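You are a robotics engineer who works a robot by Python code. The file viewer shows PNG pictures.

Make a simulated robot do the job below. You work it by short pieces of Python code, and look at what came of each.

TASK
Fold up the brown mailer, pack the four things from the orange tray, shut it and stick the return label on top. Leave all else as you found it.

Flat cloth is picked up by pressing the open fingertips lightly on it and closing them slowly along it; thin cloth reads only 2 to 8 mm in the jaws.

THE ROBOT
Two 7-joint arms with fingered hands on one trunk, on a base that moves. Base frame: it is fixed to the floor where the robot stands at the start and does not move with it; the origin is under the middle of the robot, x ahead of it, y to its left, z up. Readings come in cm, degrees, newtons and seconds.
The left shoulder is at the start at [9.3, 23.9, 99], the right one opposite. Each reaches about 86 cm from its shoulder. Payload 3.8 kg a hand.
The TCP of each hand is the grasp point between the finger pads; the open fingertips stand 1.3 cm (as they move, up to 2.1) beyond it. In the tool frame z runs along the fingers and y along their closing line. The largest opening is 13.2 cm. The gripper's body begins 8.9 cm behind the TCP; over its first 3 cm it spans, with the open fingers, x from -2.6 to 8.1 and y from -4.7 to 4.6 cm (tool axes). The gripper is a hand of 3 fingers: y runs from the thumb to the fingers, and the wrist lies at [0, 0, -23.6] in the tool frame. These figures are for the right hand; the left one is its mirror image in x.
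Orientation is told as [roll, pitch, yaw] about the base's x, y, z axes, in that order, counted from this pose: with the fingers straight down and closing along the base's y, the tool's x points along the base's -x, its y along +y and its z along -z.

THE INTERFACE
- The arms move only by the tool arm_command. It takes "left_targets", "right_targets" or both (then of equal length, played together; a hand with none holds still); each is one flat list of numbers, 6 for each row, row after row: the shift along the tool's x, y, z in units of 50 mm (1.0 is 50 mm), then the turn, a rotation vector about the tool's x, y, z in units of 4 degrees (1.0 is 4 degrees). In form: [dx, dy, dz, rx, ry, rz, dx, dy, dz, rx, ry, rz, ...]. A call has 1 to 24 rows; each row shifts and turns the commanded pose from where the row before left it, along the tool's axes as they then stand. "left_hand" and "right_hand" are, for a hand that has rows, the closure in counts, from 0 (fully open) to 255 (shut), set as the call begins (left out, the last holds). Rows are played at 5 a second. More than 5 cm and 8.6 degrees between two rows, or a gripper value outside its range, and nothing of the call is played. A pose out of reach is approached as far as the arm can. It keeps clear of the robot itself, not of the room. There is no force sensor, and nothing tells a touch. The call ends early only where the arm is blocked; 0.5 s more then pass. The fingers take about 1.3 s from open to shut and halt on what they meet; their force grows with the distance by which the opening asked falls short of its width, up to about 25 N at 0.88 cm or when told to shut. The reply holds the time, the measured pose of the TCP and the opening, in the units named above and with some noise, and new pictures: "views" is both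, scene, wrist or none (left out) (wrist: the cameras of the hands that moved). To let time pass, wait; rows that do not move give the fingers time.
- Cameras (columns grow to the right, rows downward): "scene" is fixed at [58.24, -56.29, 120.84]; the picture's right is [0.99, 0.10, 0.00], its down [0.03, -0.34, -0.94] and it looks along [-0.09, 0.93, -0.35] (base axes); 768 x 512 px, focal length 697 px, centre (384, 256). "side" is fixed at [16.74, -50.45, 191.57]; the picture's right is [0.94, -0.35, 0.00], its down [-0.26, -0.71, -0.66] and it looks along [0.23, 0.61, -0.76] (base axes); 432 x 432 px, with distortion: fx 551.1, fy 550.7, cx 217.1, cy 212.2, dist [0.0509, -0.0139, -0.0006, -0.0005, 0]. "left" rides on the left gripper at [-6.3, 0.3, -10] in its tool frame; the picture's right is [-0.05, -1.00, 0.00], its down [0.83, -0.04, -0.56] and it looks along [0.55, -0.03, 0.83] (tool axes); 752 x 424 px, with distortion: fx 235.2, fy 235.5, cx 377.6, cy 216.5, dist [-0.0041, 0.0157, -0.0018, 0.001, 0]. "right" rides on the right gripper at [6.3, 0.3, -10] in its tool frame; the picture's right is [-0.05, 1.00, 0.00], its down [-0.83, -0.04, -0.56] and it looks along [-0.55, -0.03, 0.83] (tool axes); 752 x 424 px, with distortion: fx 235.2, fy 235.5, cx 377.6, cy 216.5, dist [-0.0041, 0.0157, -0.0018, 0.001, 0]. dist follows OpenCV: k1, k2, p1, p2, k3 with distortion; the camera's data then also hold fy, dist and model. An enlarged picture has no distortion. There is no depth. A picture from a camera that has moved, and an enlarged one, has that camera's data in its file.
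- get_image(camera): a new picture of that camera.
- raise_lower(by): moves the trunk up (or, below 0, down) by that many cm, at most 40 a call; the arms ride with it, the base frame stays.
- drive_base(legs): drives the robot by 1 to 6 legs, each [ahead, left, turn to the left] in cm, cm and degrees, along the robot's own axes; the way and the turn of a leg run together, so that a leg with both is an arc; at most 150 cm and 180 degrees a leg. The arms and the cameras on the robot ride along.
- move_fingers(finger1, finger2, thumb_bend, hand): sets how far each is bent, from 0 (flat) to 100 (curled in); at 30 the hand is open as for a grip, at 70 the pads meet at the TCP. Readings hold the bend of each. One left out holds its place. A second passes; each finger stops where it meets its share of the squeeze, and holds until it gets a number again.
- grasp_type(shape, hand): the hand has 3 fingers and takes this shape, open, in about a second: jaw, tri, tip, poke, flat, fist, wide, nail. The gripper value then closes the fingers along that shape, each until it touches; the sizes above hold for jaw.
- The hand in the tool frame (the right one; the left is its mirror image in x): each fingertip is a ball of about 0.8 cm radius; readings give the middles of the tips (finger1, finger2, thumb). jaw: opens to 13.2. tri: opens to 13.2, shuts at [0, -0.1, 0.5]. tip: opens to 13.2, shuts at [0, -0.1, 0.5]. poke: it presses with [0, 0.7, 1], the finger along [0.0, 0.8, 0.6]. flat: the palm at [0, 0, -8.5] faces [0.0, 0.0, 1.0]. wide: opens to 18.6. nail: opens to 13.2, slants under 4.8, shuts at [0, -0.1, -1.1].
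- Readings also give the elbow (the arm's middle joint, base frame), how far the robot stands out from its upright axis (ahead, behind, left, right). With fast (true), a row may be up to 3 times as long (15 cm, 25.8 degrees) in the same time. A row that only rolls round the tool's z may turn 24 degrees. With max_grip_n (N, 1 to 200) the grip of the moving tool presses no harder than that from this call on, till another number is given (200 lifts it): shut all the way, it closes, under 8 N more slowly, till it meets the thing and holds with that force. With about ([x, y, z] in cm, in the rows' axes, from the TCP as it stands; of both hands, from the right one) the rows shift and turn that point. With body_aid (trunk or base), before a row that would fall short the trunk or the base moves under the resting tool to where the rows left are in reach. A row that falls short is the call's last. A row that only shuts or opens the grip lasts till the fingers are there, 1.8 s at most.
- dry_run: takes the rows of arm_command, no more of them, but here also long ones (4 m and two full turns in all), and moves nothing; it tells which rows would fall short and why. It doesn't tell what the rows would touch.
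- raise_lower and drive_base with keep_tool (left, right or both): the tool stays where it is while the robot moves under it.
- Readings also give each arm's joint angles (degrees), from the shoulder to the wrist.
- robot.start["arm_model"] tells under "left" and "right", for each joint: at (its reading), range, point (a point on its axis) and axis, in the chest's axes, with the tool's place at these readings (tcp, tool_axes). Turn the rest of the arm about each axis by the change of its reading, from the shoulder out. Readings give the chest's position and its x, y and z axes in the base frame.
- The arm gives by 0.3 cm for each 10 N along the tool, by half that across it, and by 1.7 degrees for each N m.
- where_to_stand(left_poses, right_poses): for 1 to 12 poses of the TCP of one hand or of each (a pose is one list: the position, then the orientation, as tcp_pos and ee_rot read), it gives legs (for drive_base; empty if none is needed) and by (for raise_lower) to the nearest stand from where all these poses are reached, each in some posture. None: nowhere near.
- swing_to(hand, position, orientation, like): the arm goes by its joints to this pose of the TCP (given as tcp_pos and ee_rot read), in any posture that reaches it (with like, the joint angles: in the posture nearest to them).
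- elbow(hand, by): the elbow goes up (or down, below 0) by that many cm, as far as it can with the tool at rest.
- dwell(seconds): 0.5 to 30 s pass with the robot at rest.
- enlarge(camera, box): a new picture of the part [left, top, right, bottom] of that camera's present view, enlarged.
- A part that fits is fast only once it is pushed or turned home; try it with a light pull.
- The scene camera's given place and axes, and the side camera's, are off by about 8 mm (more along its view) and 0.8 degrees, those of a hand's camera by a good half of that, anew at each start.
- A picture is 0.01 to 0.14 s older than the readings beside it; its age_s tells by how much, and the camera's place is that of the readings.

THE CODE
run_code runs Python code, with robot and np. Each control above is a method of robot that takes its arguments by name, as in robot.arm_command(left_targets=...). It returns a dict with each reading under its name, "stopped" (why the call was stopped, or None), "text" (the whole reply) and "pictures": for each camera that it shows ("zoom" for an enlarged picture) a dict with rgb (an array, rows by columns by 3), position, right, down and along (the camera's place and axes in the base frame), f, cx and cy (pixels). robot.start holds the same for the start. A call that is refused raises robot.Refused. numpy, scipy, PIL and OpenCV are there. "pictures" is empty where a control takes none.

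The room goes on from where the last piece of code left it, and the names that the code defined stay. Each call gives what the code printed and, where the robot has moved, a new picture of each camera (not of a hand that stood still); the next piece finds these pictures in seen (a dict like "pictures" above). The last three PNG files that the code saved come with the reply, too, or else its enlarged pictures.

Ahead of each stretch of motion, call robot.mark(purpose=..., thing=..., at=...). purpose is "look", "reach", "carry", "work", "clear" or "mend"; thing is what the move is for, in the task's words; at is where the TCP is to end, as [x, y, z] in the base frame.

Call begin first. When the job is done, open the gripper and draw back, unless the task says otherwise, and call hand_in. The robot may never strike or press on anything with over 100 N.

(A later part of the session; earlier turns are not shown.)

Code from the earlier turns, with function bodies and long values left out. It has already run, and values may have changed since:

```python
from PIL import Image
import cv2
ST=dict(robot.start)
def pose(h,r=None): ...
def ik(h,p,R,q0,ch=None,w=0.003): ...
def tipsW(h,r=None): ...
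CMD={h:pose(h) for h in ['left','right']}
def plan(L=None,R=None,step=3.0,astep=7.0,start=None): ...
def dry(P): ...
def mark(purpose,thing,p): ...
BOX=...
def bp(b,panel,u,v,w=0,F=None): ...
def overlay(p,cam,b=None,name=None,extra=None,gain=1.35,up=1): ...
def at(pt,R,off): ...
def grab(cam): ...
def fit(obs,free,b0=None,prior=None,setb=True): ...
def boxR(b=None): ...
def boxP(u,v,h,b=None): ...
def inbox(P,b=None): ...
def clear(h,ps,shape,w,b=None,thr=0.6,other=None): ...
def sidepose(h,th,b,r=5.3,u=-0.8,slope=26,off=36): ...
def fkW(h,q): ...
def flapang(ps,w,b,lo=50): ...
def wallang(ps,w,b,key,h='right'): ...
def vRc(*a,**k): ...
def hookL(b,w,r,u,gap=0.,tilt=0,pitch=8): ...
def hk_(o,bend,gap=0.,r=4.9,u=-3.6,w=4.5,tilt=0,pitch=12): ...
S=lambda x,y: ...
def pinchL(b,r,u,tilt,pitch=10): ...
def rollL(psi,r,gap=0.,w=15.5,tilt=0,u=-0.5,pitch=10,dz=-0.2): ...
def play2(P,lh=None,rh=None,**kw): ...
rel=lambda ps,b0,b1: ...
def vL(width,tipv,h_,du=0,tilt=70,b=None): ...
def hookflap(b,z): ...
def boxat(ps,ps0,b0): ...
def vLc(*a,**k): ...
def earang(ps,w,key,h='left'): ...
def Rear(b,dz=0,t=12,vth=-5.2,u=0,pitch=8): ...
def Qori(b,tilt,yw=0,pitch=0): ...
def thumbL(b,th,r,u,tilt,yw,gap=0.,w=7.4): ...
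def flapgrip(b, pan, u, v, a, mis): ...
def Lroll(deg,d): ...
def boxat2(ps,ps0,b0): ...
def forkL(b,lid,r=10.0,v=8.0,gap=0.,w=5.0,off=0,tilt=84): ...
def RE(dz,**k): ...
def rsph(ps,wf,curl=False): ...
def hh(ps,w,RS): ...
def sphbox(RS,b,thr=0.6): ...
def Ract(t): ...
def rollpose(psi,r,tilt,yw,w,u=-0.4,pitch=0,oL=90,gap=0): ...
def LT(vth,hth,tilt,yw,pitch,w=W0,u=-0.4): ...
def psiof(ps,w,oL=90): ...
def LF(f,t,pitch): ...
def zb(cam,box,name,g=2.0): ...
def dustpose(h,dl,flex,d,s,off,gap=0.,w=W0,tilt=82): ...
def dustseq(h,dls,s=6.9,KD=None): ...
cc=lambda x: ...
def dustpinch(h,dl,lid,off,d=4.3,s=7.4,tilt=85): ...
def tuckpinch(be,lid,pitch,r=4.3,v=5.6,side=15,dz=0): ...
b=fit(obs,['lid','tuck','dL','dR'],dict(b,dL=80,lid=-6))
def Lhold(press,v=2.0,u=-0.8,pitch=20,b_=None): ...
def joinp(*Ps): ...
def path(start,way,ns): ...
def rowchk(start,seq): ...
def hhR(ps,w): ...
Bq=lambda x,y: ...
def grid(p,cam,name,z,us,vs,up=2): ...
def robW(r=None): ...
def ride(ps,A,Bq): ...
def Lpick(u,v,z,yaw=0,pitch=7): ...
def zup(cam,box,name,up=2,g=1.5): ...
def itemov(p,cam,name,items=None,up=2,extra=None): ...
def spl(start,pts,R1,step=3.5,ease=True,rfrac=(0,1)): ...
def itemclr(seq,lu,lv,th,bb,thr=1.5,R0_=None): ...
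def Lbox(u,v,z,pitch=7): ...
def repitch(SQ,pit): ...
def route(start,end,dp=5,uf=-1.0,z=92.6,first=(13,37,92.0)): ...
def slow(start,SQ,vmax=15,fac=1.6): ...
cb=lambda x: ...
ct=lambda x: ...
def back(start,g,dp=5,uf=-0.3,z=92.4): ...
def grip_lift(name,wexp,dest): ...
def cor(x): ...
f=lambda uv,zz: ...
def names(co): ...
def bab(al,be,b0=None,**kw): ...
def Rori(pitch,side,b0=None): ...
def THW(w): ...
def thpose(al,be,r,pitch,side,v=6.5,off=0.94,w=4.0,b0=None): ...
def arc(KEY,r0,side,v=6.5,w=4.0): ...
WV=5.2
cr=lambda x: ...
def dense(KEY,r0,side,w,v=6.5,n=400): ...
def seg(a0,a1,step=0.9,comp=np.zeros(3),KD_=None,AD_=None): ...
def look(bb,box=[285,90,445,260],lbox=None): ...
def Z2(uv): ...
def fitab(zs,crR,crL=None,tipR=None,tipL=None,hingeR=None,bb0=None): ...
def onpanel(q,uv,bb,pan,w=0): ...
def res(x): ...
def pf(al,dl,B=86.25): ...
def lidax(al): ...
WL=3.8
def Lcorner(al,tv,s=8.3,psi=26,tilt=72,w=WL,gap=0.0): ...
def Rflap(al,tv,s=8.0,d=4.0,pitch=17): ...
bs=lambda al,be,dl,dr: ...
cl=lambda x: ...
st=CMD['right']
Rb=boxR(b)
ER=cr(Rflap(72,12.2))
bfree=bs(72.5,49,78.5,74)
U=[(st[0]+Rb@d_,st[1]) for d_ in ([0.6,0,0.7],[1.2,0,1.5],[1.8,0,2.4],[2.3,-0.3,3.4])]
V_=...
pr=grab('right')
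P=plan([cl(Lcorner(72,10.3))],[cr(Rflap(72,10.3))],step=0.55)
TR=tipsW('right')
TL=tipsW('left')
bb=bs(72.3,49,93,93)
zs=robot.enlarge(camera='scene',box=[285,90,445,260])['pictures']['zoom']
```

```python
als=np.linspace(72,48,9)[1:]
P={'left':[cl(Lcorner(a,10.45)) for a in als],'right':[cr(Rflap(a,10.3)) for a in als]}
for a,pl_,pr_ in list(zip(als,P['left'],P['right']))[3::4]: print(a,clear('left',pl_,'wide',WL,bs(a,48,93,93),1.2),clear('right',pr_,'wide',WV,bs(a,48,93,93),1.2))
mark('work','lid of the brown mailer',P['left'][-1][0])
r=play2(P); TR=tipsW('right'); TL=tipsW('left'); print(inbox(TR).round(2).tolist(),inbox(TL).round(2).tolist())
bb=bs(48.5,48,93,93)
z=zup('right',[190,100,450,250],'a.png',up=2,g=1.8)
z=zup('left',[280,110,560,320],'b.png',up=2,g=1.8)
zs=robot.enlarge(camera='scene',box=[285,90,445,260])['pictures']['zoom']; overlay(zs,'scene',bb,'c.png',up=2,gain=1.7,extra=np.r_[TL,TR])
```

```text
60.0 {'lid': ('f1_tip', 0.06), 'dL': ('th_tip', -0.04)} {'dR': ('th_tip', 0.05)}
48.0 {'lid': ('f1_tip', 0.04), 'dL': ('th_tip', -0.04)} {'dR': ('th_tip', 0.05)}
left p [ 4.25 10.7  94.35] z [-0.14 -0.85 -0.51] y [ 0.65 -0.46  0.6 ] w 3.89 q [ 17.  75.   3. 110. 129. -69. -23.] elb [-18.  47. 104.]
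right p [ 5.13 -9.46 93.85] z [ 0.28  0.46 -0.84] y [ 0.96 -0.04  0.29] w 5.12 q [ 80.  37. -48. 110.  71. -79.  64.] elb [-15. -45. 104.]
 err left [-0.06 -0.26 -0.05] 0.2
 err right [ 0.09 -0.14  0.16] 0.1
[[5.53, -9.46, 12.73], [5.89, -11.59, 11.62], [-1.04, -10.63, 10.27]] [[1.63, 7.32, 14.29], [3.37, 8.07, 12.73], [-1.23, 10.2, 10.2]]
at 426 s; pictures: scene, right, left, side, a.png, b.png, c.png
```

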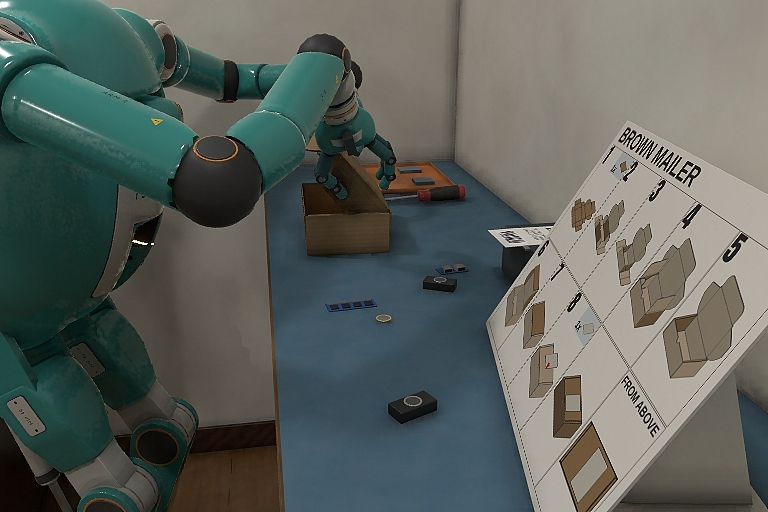

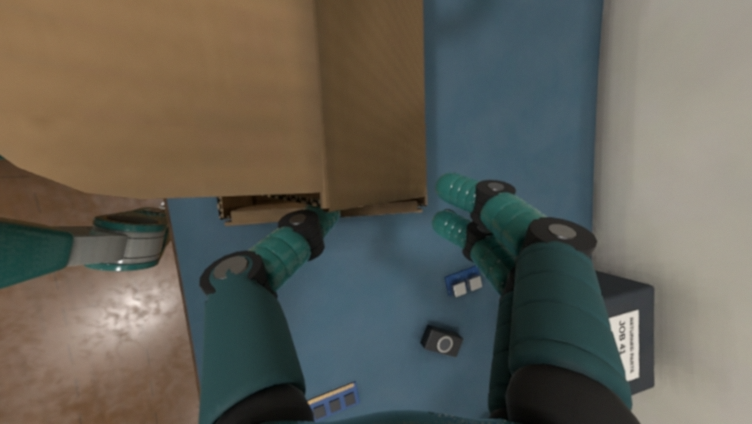

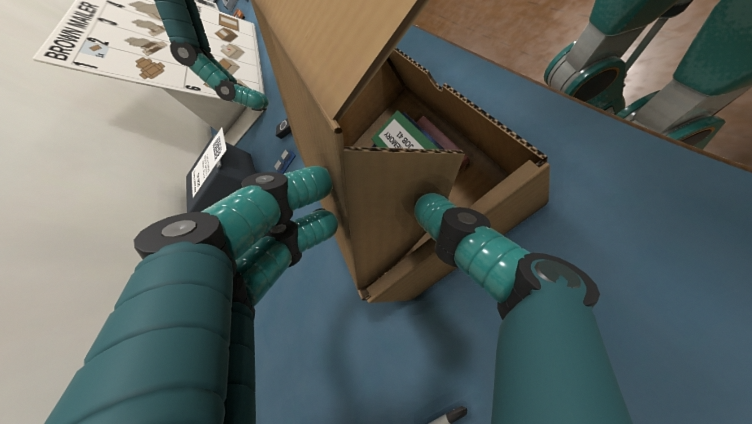

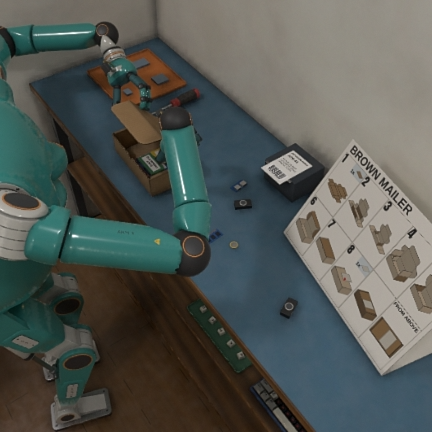

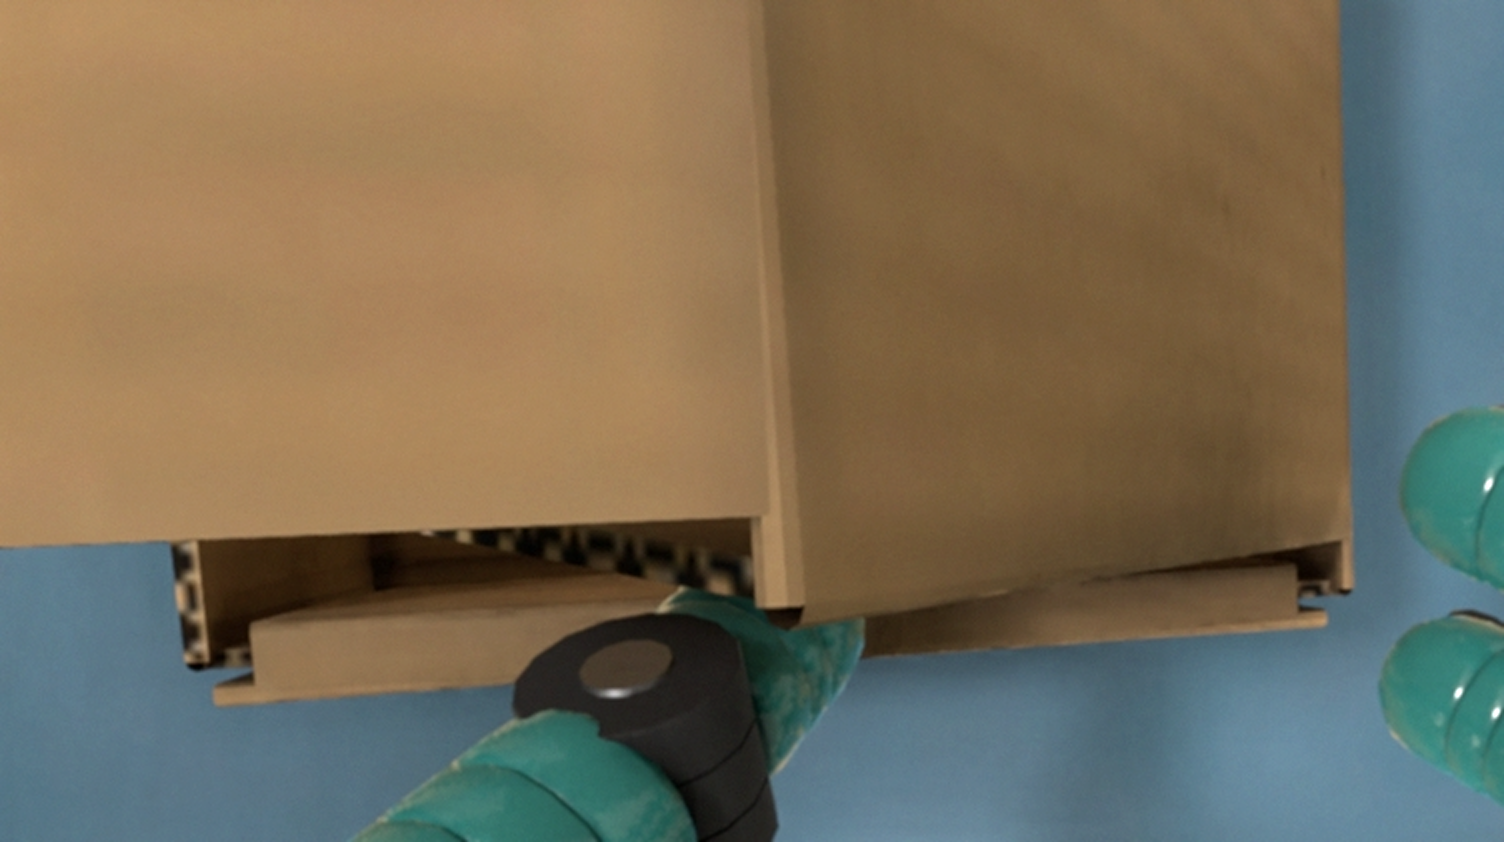

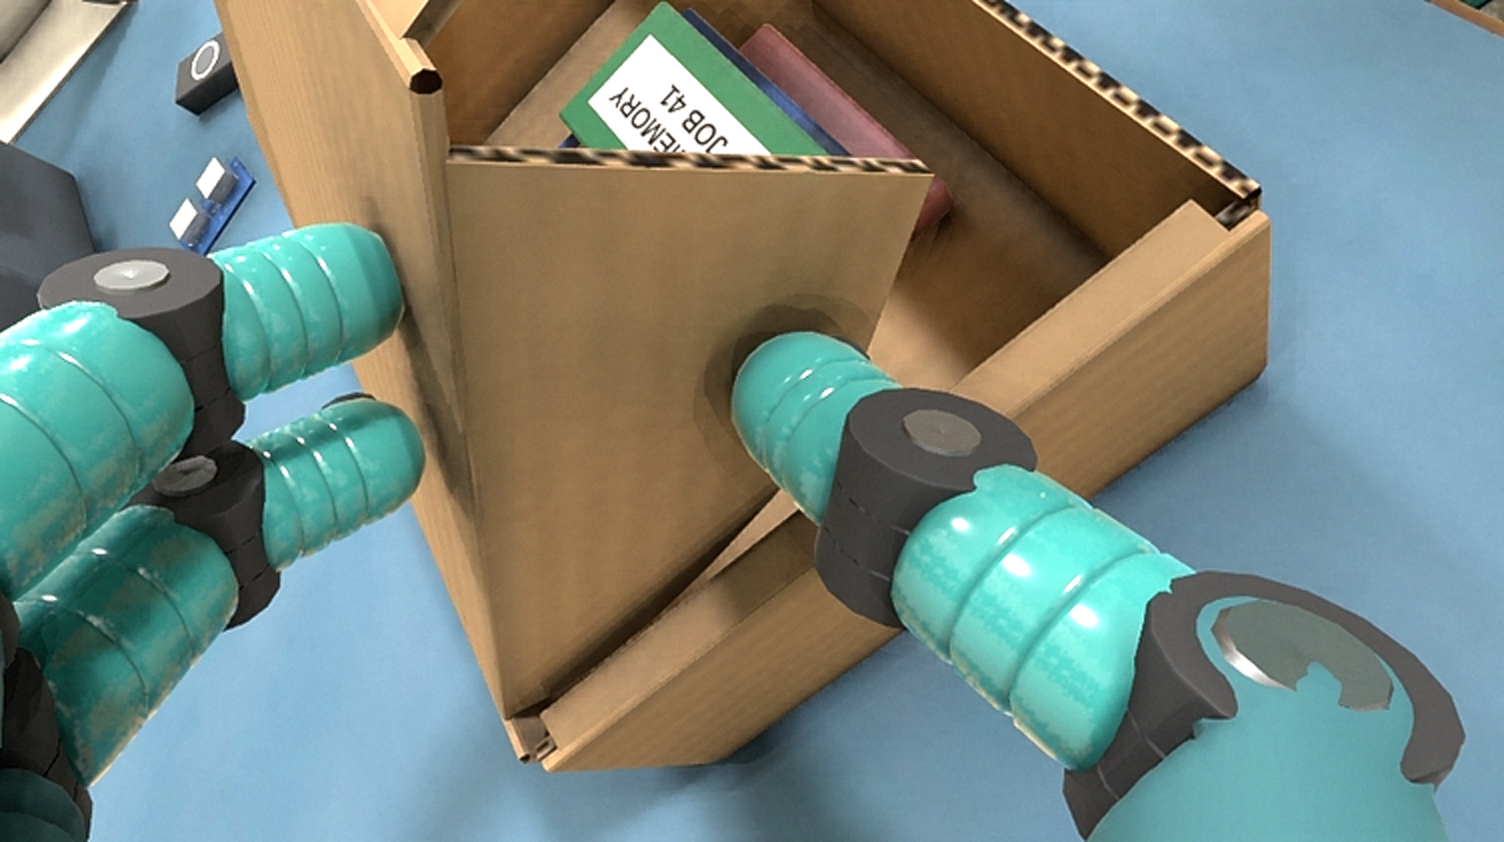

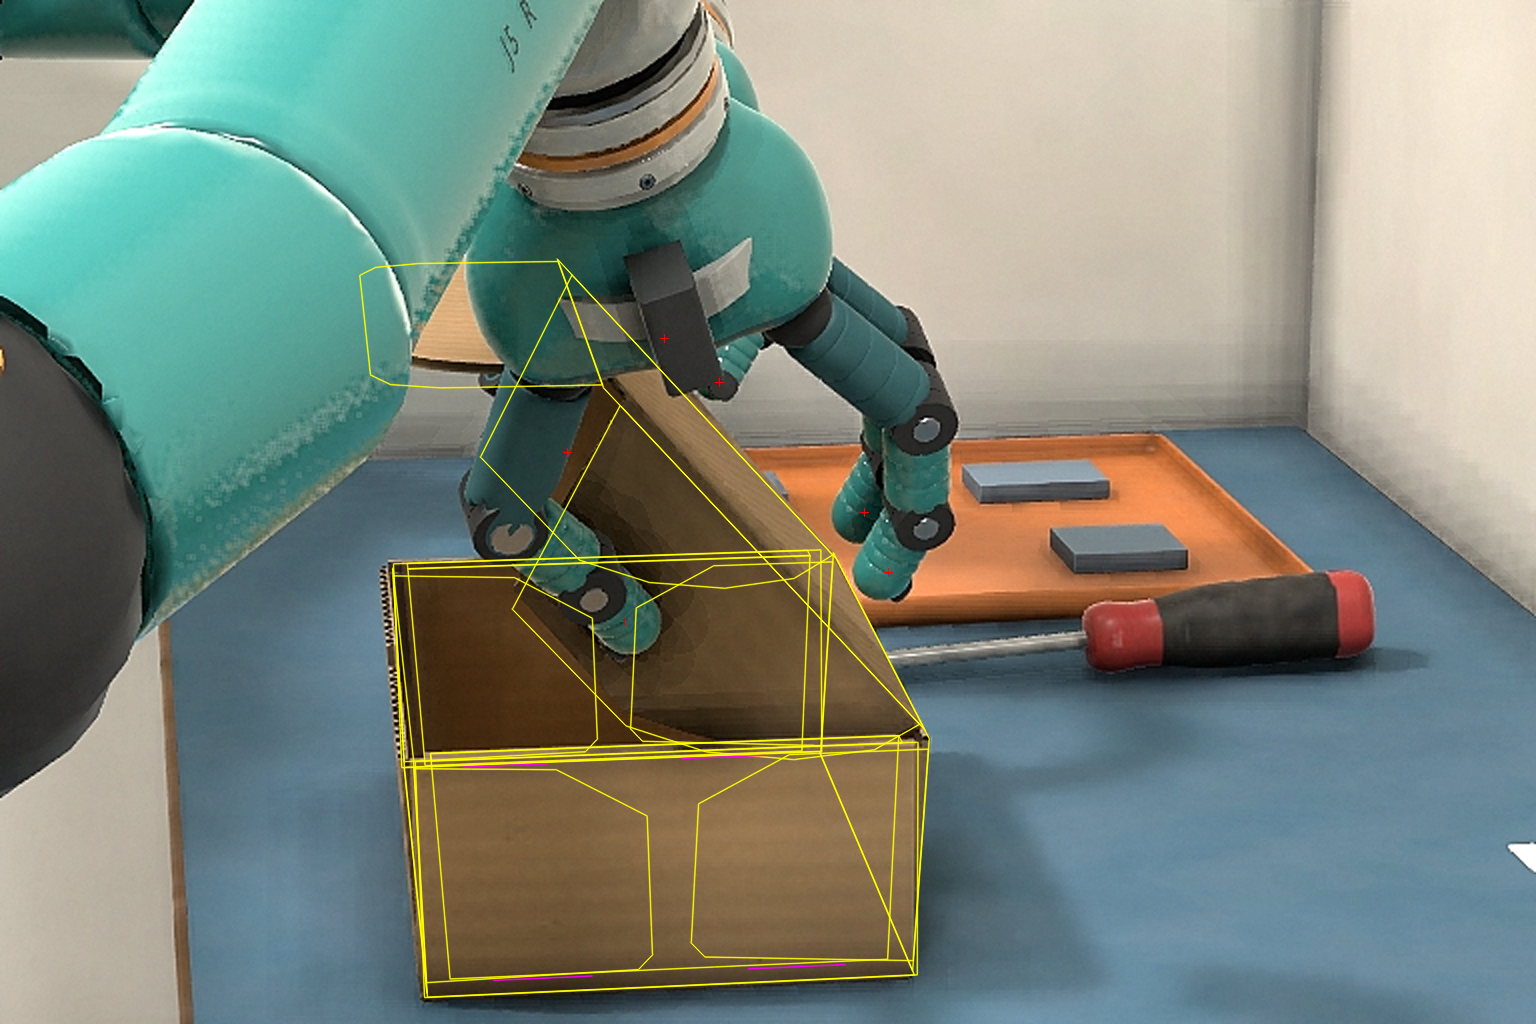

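```python
als=[45,42]
P={'left':[cl(Lcorner(a,10.6)) for a in als],'right':[cr(Rflap(a,10.3)) for a in als]}
mark('work','lid of the brown mailer',P['left'][-1][0])
r=play2(P); TR=tipsW('right'); TL=tipsW('left'); print(inbox(TR).round(2).tolist(),inbox(TL).round(2).tolist())
zs=robot.enlarge(camera='scene',box=[285,130,425,270])['pictures']['zoom']
Image.fromarray(cv2.resize(np.clip(np.asarray(zs['rgb'])*1.7,0,255).astype(np.uint8),None,fx=2,fy=2,interpolation=cv2.INTER_CUBIC)).save('c.png')
zr=zup('right',[150,90,460,260],'a.png',up=2,g=1.8)
zl=zup('left',[280,90,590,320],'b.png',up=2,g=1.8)
```

```text
left p [ 3.74 11.01 93.69] z [-0.08 -0.85 -0.52] y [ 0.59 -0.46  0.67] w 3.82 q [ 12.  74.   6. 113. 126. -66. -27.] elb [-19.  48. 104.]
right p [ 4.75 -9.35 92.89] z [ 0.28  0.46 -0.84] y [ 0.96 -0.04  0.29] w 5.18 q [ 79.  37. -48. 111.  70. -78.  64.] elb [-15. -45. 103.]
 err left [-0.03 -0.12  0.  ] 0.2
 err right [ 0.01 -0.04  0.09] 0.1
[[5.15, -9.36, 11.77], [5.51, -11.49, 10.66], [-1.33, -10.61, 9.45]] [[0.87, 7.64, 13.63], [2.78, 8.38, 12.35], [-1.53, 10.48, 9.35]]
at 427 s; pictures: scene, right, left, side, c.png, a.png, b.png
```

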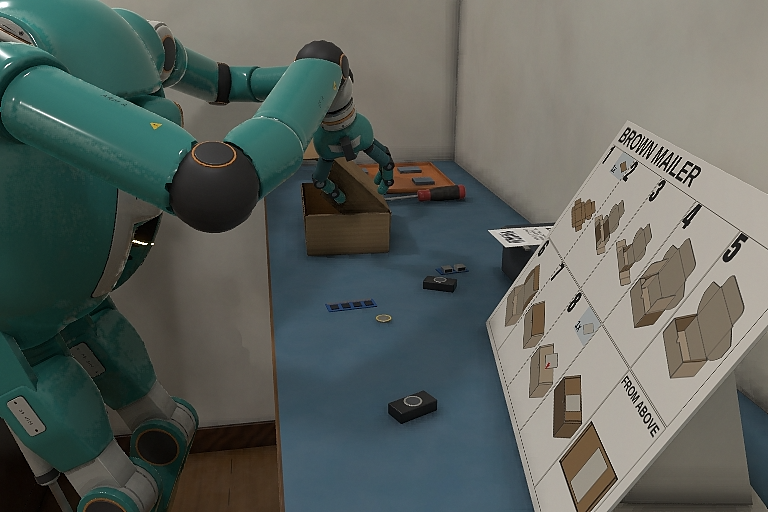

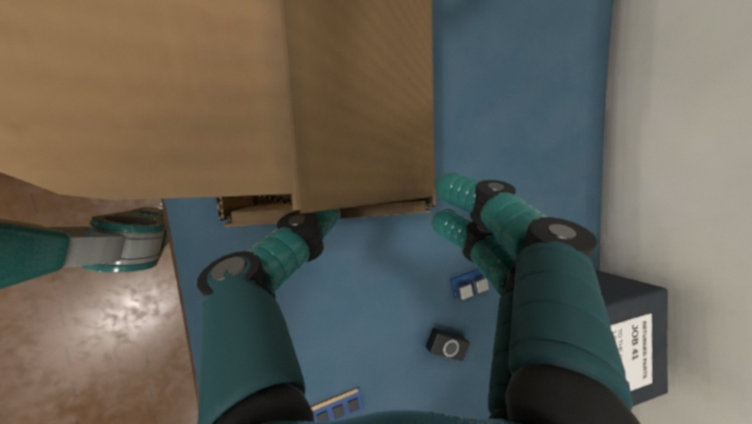

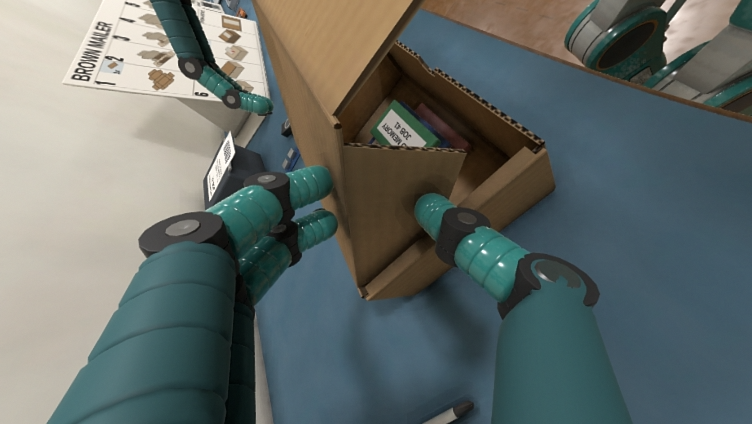

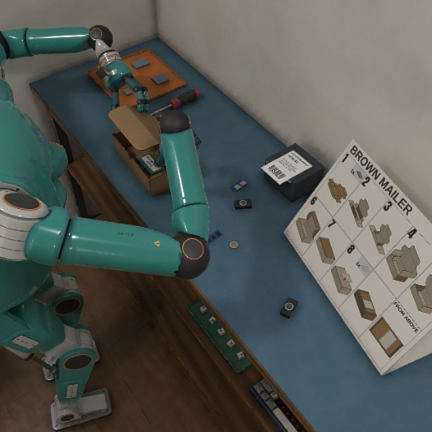

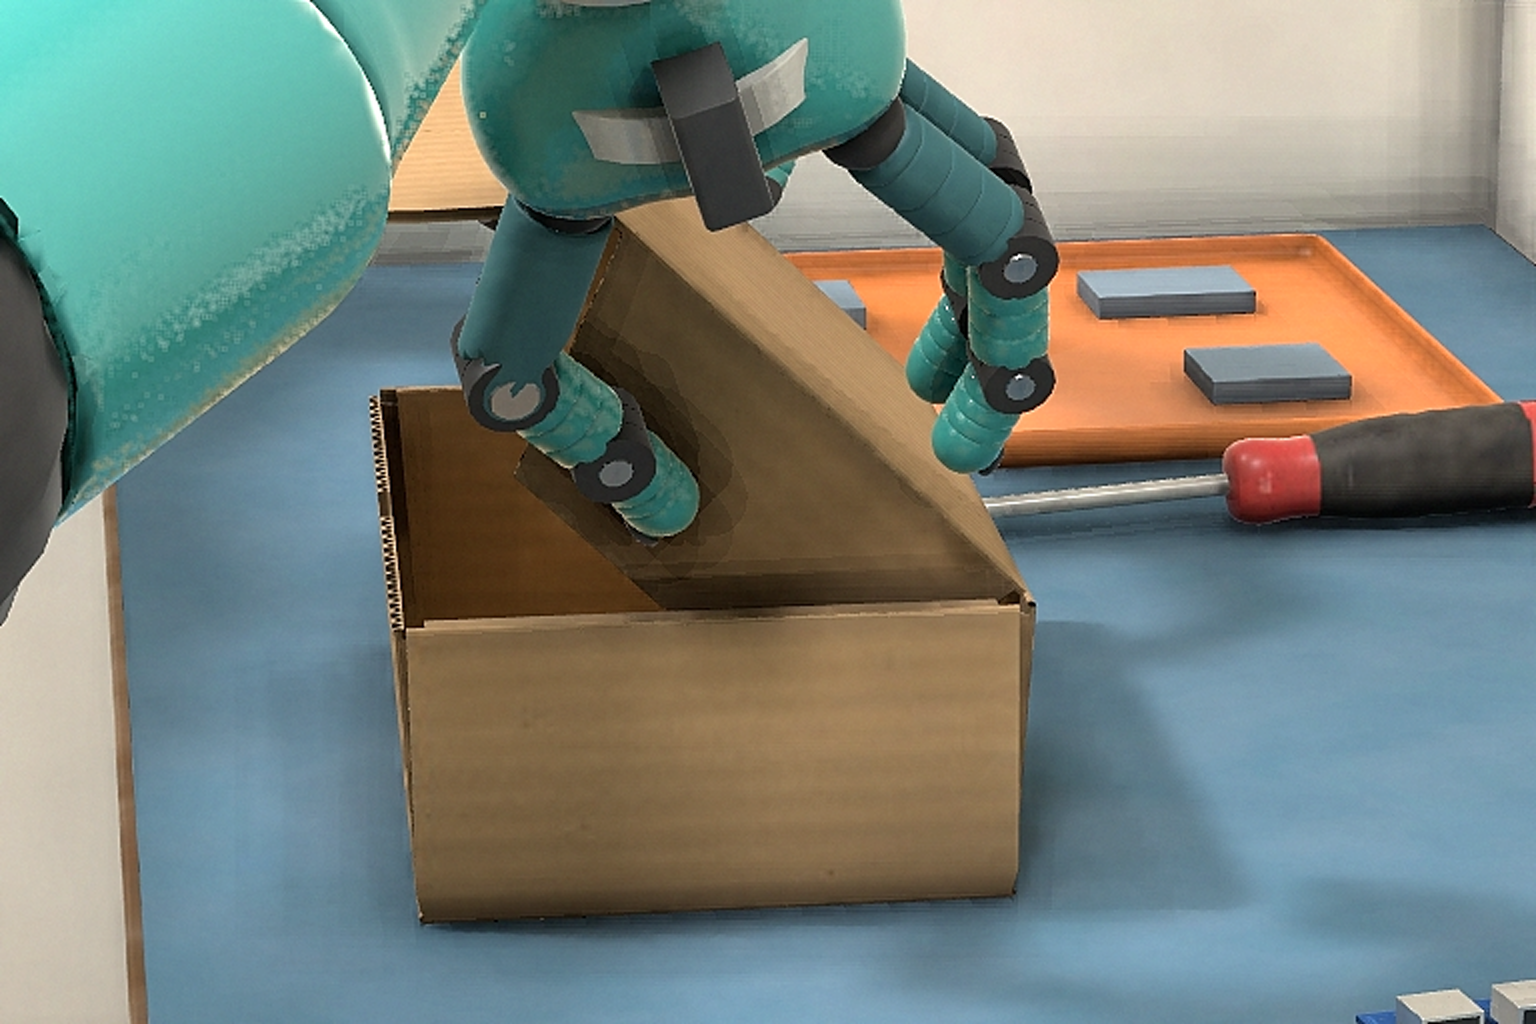

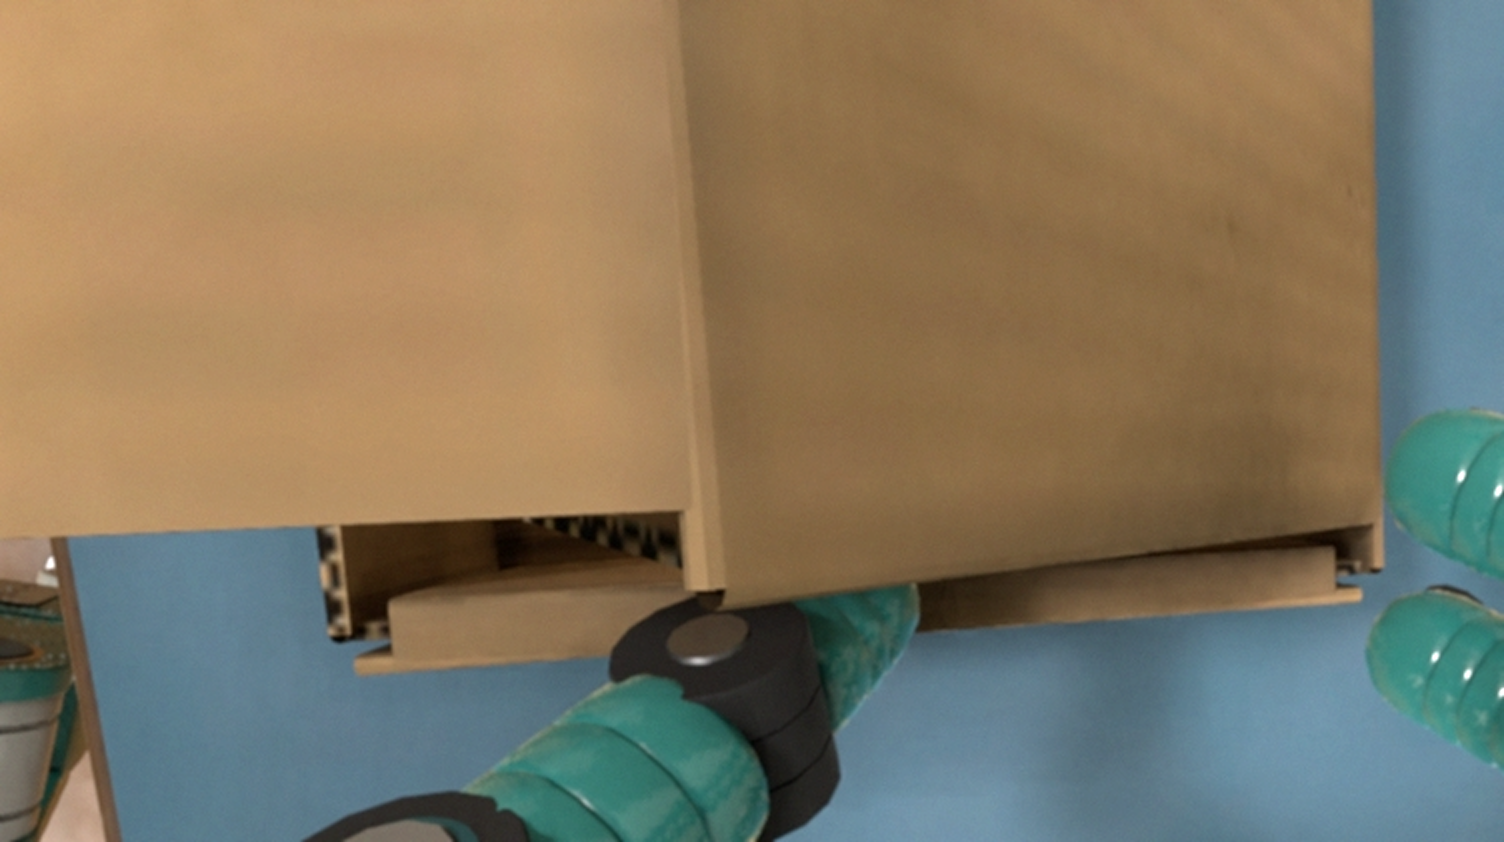

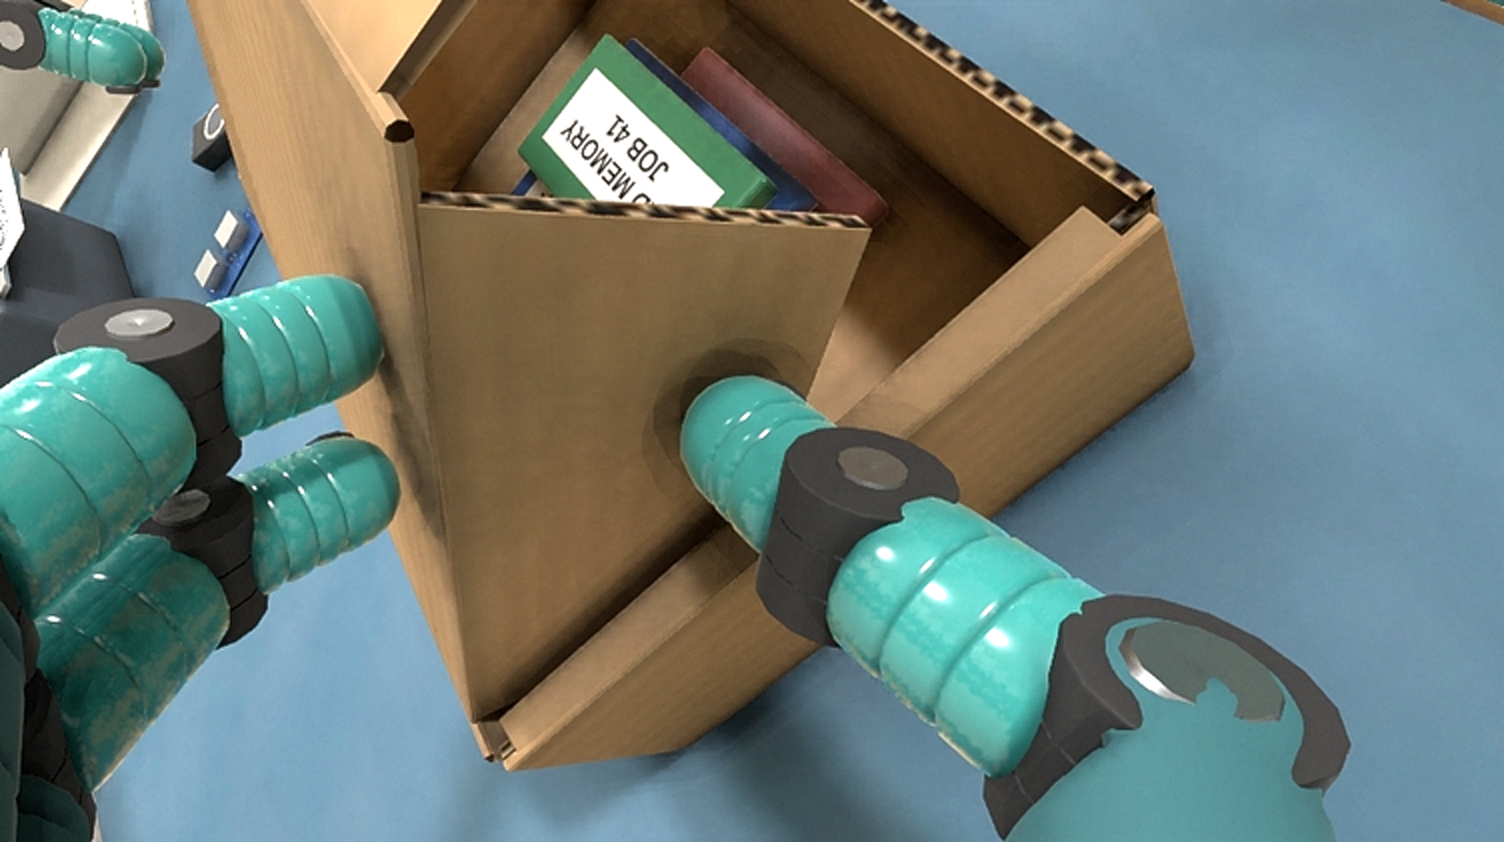

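```python
obs=[(zs,'scene','base',(-6.78,-10.95,-0.1),Z2((421,921))),(zs,'scene','base',(6.78,-10.95,-0.1),Z2((1015,893))),
(zs,'scene','oR',(-6.78,-17.55,-0.1),Z2((408,631))),(zs,'scene','oR',(6.78,-17.55,-0.1),Z2((1019,606))),
(zs,'scene','B',(13.4,-10.5,0),Z2((1030,604))),(zs,'scene','F',(-13.35,-10.5,0),Z2((397,628))),(zs,'scene','F',(-13.35,10.5,0),Z2((375,397))),
(zs,'scene','oL',(-6.78,17.55,0),Z2((381,390))),
(zr,'right','lid',(26.35,-9.65,0),Z2((712,597))),(zr,'right','B',(13.4,-10.5,0),Z2((1376,571))),(zr,'right','F',(-13.35,-10.5,0),Z2((340,637))),
(zr,'right','oR',(-6.78,-17.55,0),Z2((356,666))),(zr,'right','oR',(6.78,-17.55,0),Z2((1362,596)))]
bf=fit(obs,['u','v','yaw','F','B','lid'],dict(b,lid=49),setb=False); print('alpha',180-bf['B']-bf['lid'])
bf['tuck']=46; bf['dL']=bf['dR']=91
overlay(zs,'scene',bf,'a.png',up=2,gain=1.7); overlay(zl,'left',bf,'b.png',up=2,gain=1.7); overlay(zr,'right',bf,'c.png',up=2,gain=1.7)
```

```text
{'u': np.float64(3.08), 'v': np.float64(1.32), 'yaw': np.float64(-2.15), 'F': np.float64(87.55), 'B': np.float64(86.66), 'lid': np.float64(49.04)} res cm [0.11 0.12 0.08 0.11 0.03 0.07 0.02 0.06 0.1  0.03 0.03 0.09 0.05]
alpha 44.301635142547624
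at 427 s; pictures: a.png, b.png, c.png
```

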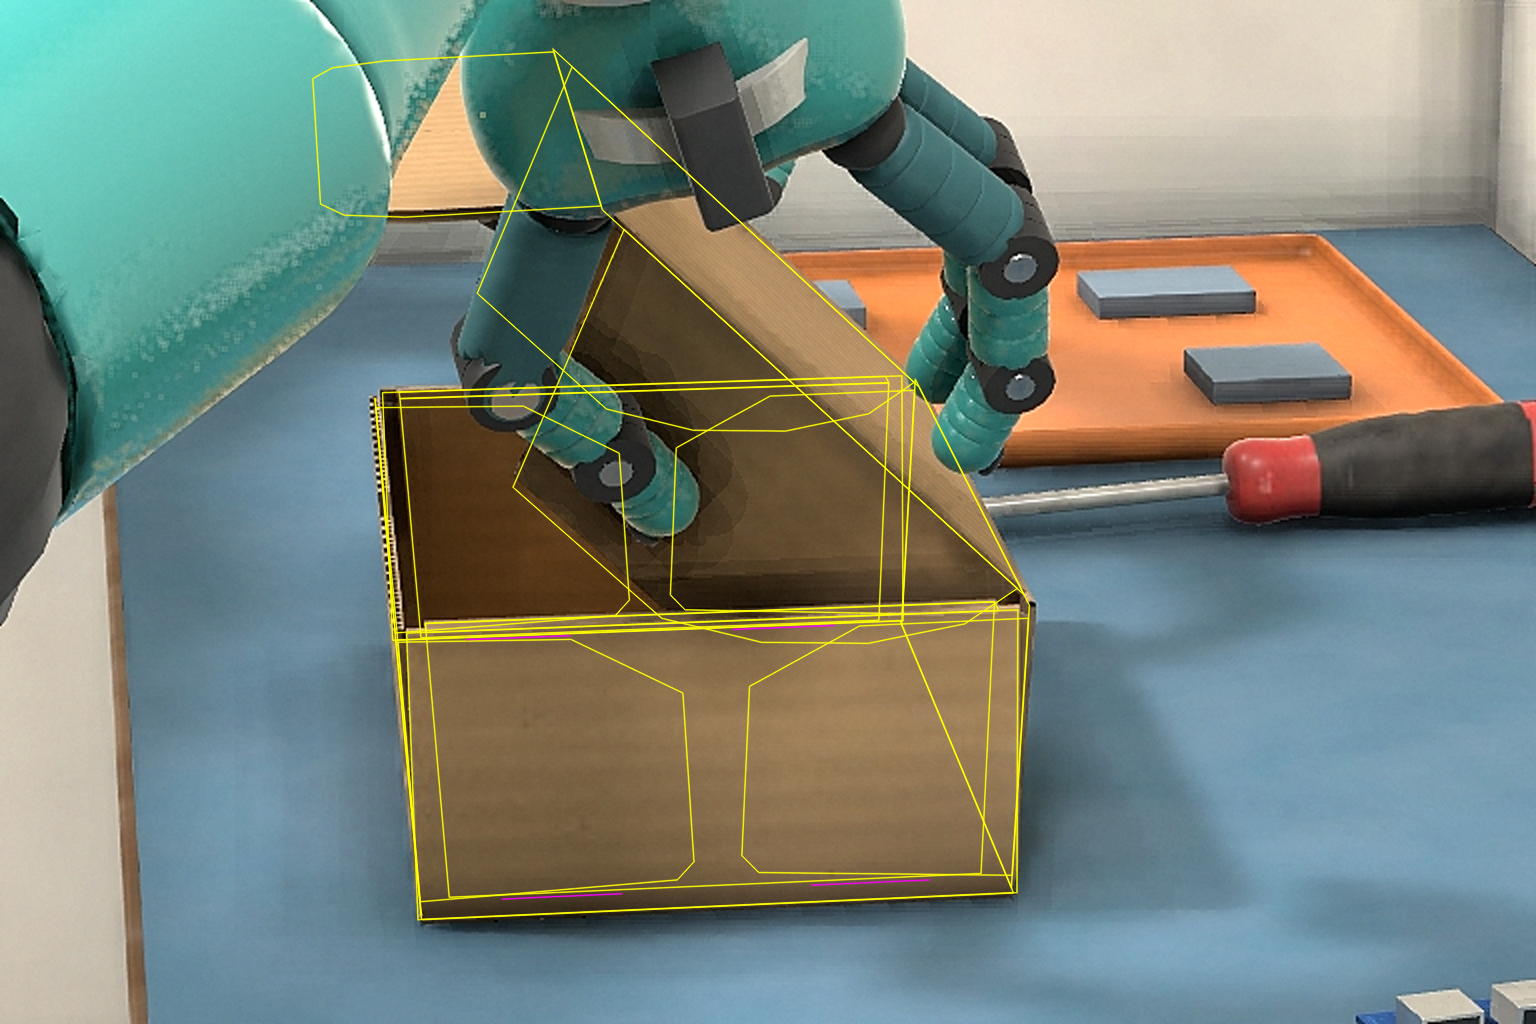

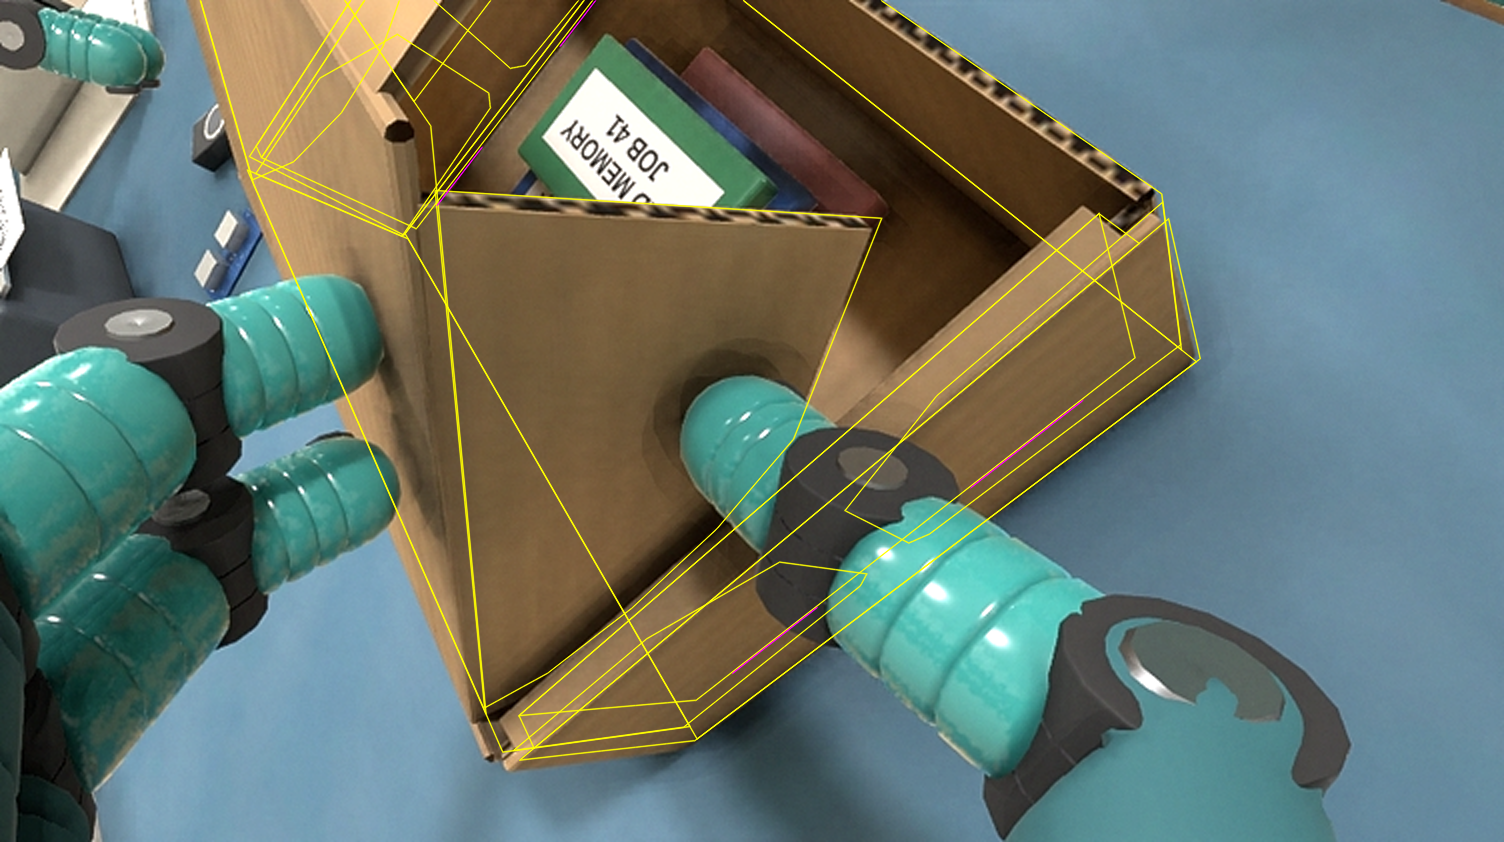

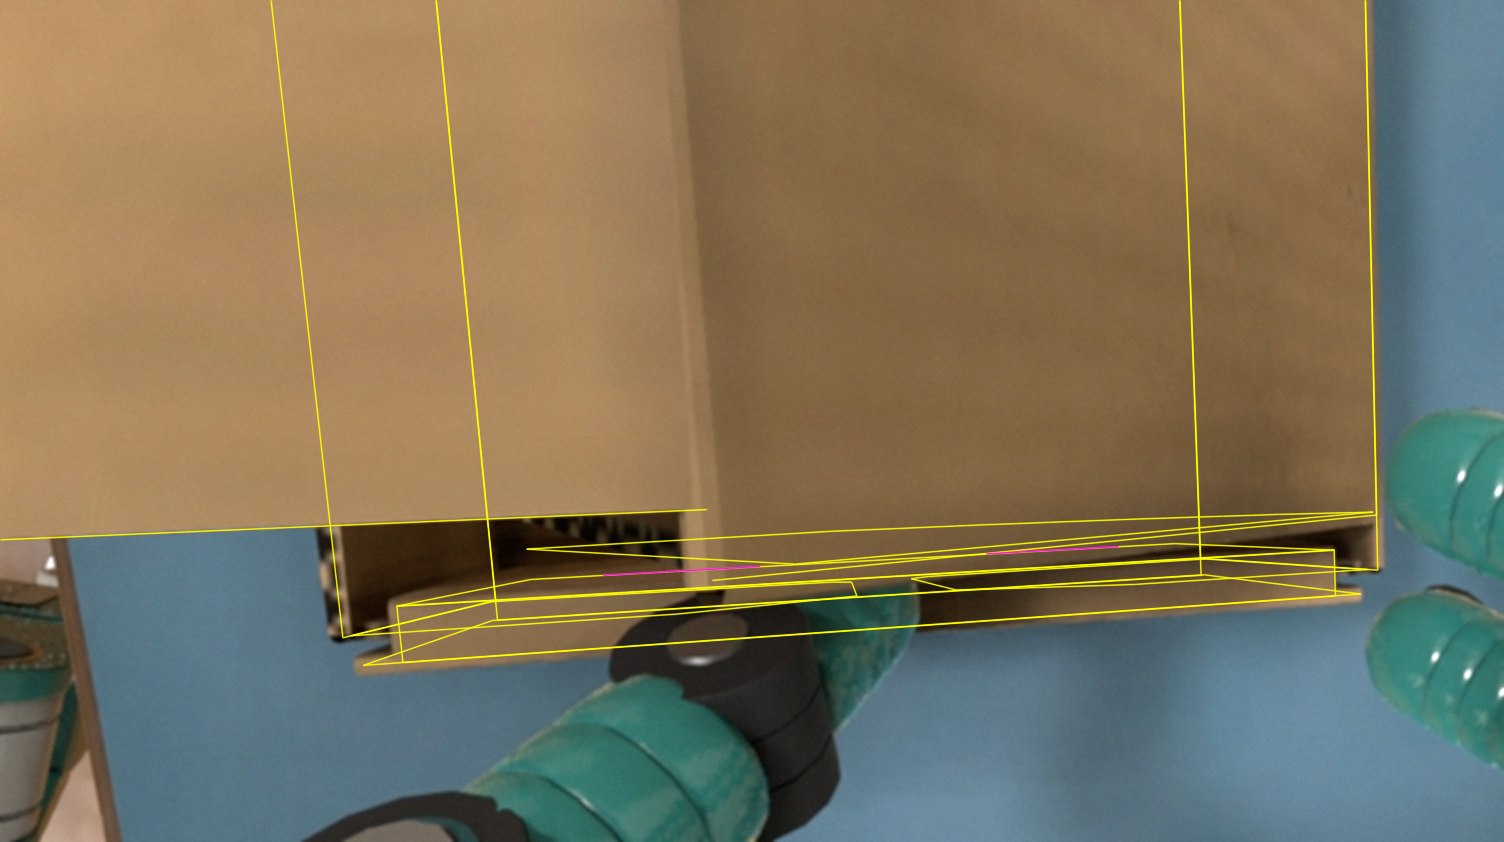

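```python
from scipy.optimize import brentq
b.update({k:bf[k] for k in ('u','v','yaw','F','B','lid')},tuck=46.5,dL=88,dR=88); BOX.update(b)
W2=4.3; SD2=22; V2=3.3
def two(al,be,r_,gap=0.12,off=0.94,v=V2,w=W2,side=SD2):
    bb=bs(al,be,88,88); H,l_,m_,v_=lidax(al); tc=bp(bb,'tuck',26.35+r_,v,-off); th=THW(w)
    def fo(pit):
        p,R=at(tc,Rori(pit,side),th); return min((p+R@np.array([x,w/2+0.8,th[2]])-H)@m_ for x in (-1.2,1.2))-0.94-gap
    pit=brentq(fo,-45,60); p,R=at(tc,Rori(pit,side),th); sf=(p+R@np.array([-1.2,w/2+0.8,th[2]])-H)@l_
    return (p,R),bb,pit,sf
K2=np.array([[44.0,48,3.7,1.15],[43.3,58,3.7,1.08],[41,71,3.7,1.0],[38,83,3.65,0.94],[35,94,3.6,0.9],[32,101.5,3.5,0.88],[29,103,3.45,0.88],[25,103,3.4,0.88],[20,101,3.35,0.88]])
q1=ST['right_joint angles']; HLn=vL(16.0,8.9,3.5,du=0.05)
for al,be,r_,off in K2:
    ps,bb,pit,sf=two(al,be,r_,off=off); q1,e1,el1=ik('right',*ps,q1)
    oth=('left',*pose('left'),'wide',3.8) if al>43.5 else ('left',*HLn,'wide',15.4)
    print(al,be,'pit',round(pit,1),'sf',round(sf,1),'tip',inbox(bp(bb,'tuck',32.4,0,-0.14))[[0,2]].round(2),q1.round(0),round(e1,2),el1.round(0),clear('right',ps,'wide',W2,bb,0.9,oth))
print('F inner top',inbox(bp(b,'F',-13.35,0,0.14)).round(2))
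```

```text
44.0 48.0 pit -9.4 sf 11.1 tip [-8.27 15.4 ] [ 99.  11. -48.  82.  89. -95.  77.] 0.0 [ -9. -29. 109.] {'lid': ('f2_tip', 0.12), 'tuck': ('th_tip', 0.19), 'other': ('f1_tip', 2.59)}
43.3 58.0 pit -2.0 sf 11.0 tip [-8.22 14.17] [ 98.  13. -50.  90.  83. -92.  80.] 0.0 [ -9. -30. 109.] {'lid': ('f2_tip', 0.12), 'tuck': ('th_tip', 0.11)}
41.0 71.0 pit 8.0 sf 10.8 tip [-7.99 12.28] [ 96.  15. -53.  99.  74. -89.  84.] 0.0 [ -9. -32. 108.] {'lid': ('f2_tip', 0.12), 'tuck': ('th_tip', 0.02)}
38.0 83.0 pit 15.7 sf 10.4 tip [-7.49 10.48] [ 95.  16. -56. 106.  65. -88.  87.] 0.0 [ -9. -32. 108.] {'lid': ('f2_tip', 0.12), 'tuck': ('th_tip', -0.05)}
35.0 94.0 pit 20.9 sf 9.9 tip [-6.75  9.  ] [ 94.  17. -59. 109.  59. -87.  89.] 0.0 [-10. -33. 107.] {'lid': ('f2_tip', 0.12), 'tuck': ('th_tip', -0.1)}
32.0 101.5 pit 23.1 sf 9.3 tip [-6.14  7.93] [ 94.  17. -61. 111.  56. -86.  89.] 0.0 [-10. -33. 107.] {'lid': ('f2_tip', 0.12), 'tuck': ('th_tip', -0.13)}
29.0 103.0 pit 25.4 sf 9.2 tip [-6.04  7.19] [ 93.  17. -63. 112.  52. -85.  90.] 0.0 [-10. -33. 106.] {'lid': ('f2_tip', 0.12), 'tuck': ('th_tip', -0.13)}
25.0 103.0 pit 28.7 sf 9.1 tip [-6.04  6.27] [ 92.  17. -65. 115.  48. -85.  92.] 0.0 [-10. -33. 106.] {'lid': ('f2_tip', 0.12), 'tuck': ('th_tip', -0.14)}
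20.0 101.0 pit 32.9 sf 9.2 tip [-6.16  5.16] [ 91.  17. -68. 118.  41. -86.  94.] 0.0 [-10. -33. 105.] {'F': ('th_tip', 0.54), 'lid': ('f2_tip', 0.12), 'tuck': ('th_tip', -0.13)}
F inner top [-6.84 -0.    6.65]
at 427 s; pictures: none, as the robot has not moved
```

```python
st=CMD['right']; Rb=boxR(b); cR=np.array([0.05,0.05,-0.1])
G0=cr(two(*K2[0,:3],off=K2[0,3])[0])
U=[(st[0]+Rb@d_,st[1]) for d_ in ([0,-0.7,0.15],[0,-1.9,0.7])]
V_=spl(U[-1],[U[-1][0]+Rb@[0,-1.8,4.0],boxP(0.2,-11.8,18.2),boxP(-1.6,-6,20.4),G0[0]+Rb@[0.3,-2.2,3.0],G0[0]+Rb@[0.15,0,1.2]],G0[1],step=2.8)
for ps in U+V_: print(inbox(ps[0]).round(1),clear('right',ps,'wide',4.6,b,1.8,('left',*pose('left'),'wide',3.8)))
print(rowchk(st,U+V_)); r=dry({'right':U+V_+[G0]})
```

```text
[  2.1 -11.3  10.8] {'lid': ('f1_tip', 1.23), 'dR': ('th_tip', 0.34), 'oR': ('th_tip', 1.75), 'bR': ('th_tip', 1.75)}
[  2.1 -12.5  11.3] {'dR': ('th_tip', 1.56)}
[  2.1 -13.3  12.4] {}
[  2.1 -14.2  14.7] {}
[  1.4 -13.5  16.8] {}
[  0.2 -11.8  18.2] {'lid': ('th_tip', 1.61)}
[-0.6 -9.7 19.4] {}
[-1.3 -7.4 20.2] {}
[-1.8 -5.  20.4] {}
[-2.2 -2.5 20.2] {}
[-2.5 -0.  19.7] {}
[-2.7  2.2 18.7] {}
[-2.7  3.1 17.7] {'lid': ('f2_tip', 1.07), 'tuck': ('th_tip', 1.15), 'other': ('f1_tip', 2.89)}
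(np.float64(2.5), np.float64(2.7))
every row is in reach
right fingertips at the last pose, as now bent (base frame): [[40.0, 67.2, 98.1], [40.3, 65.0, 97.3], [33.5, 64.5, 99.0]]
at 427 s; pictures: scene, side
```

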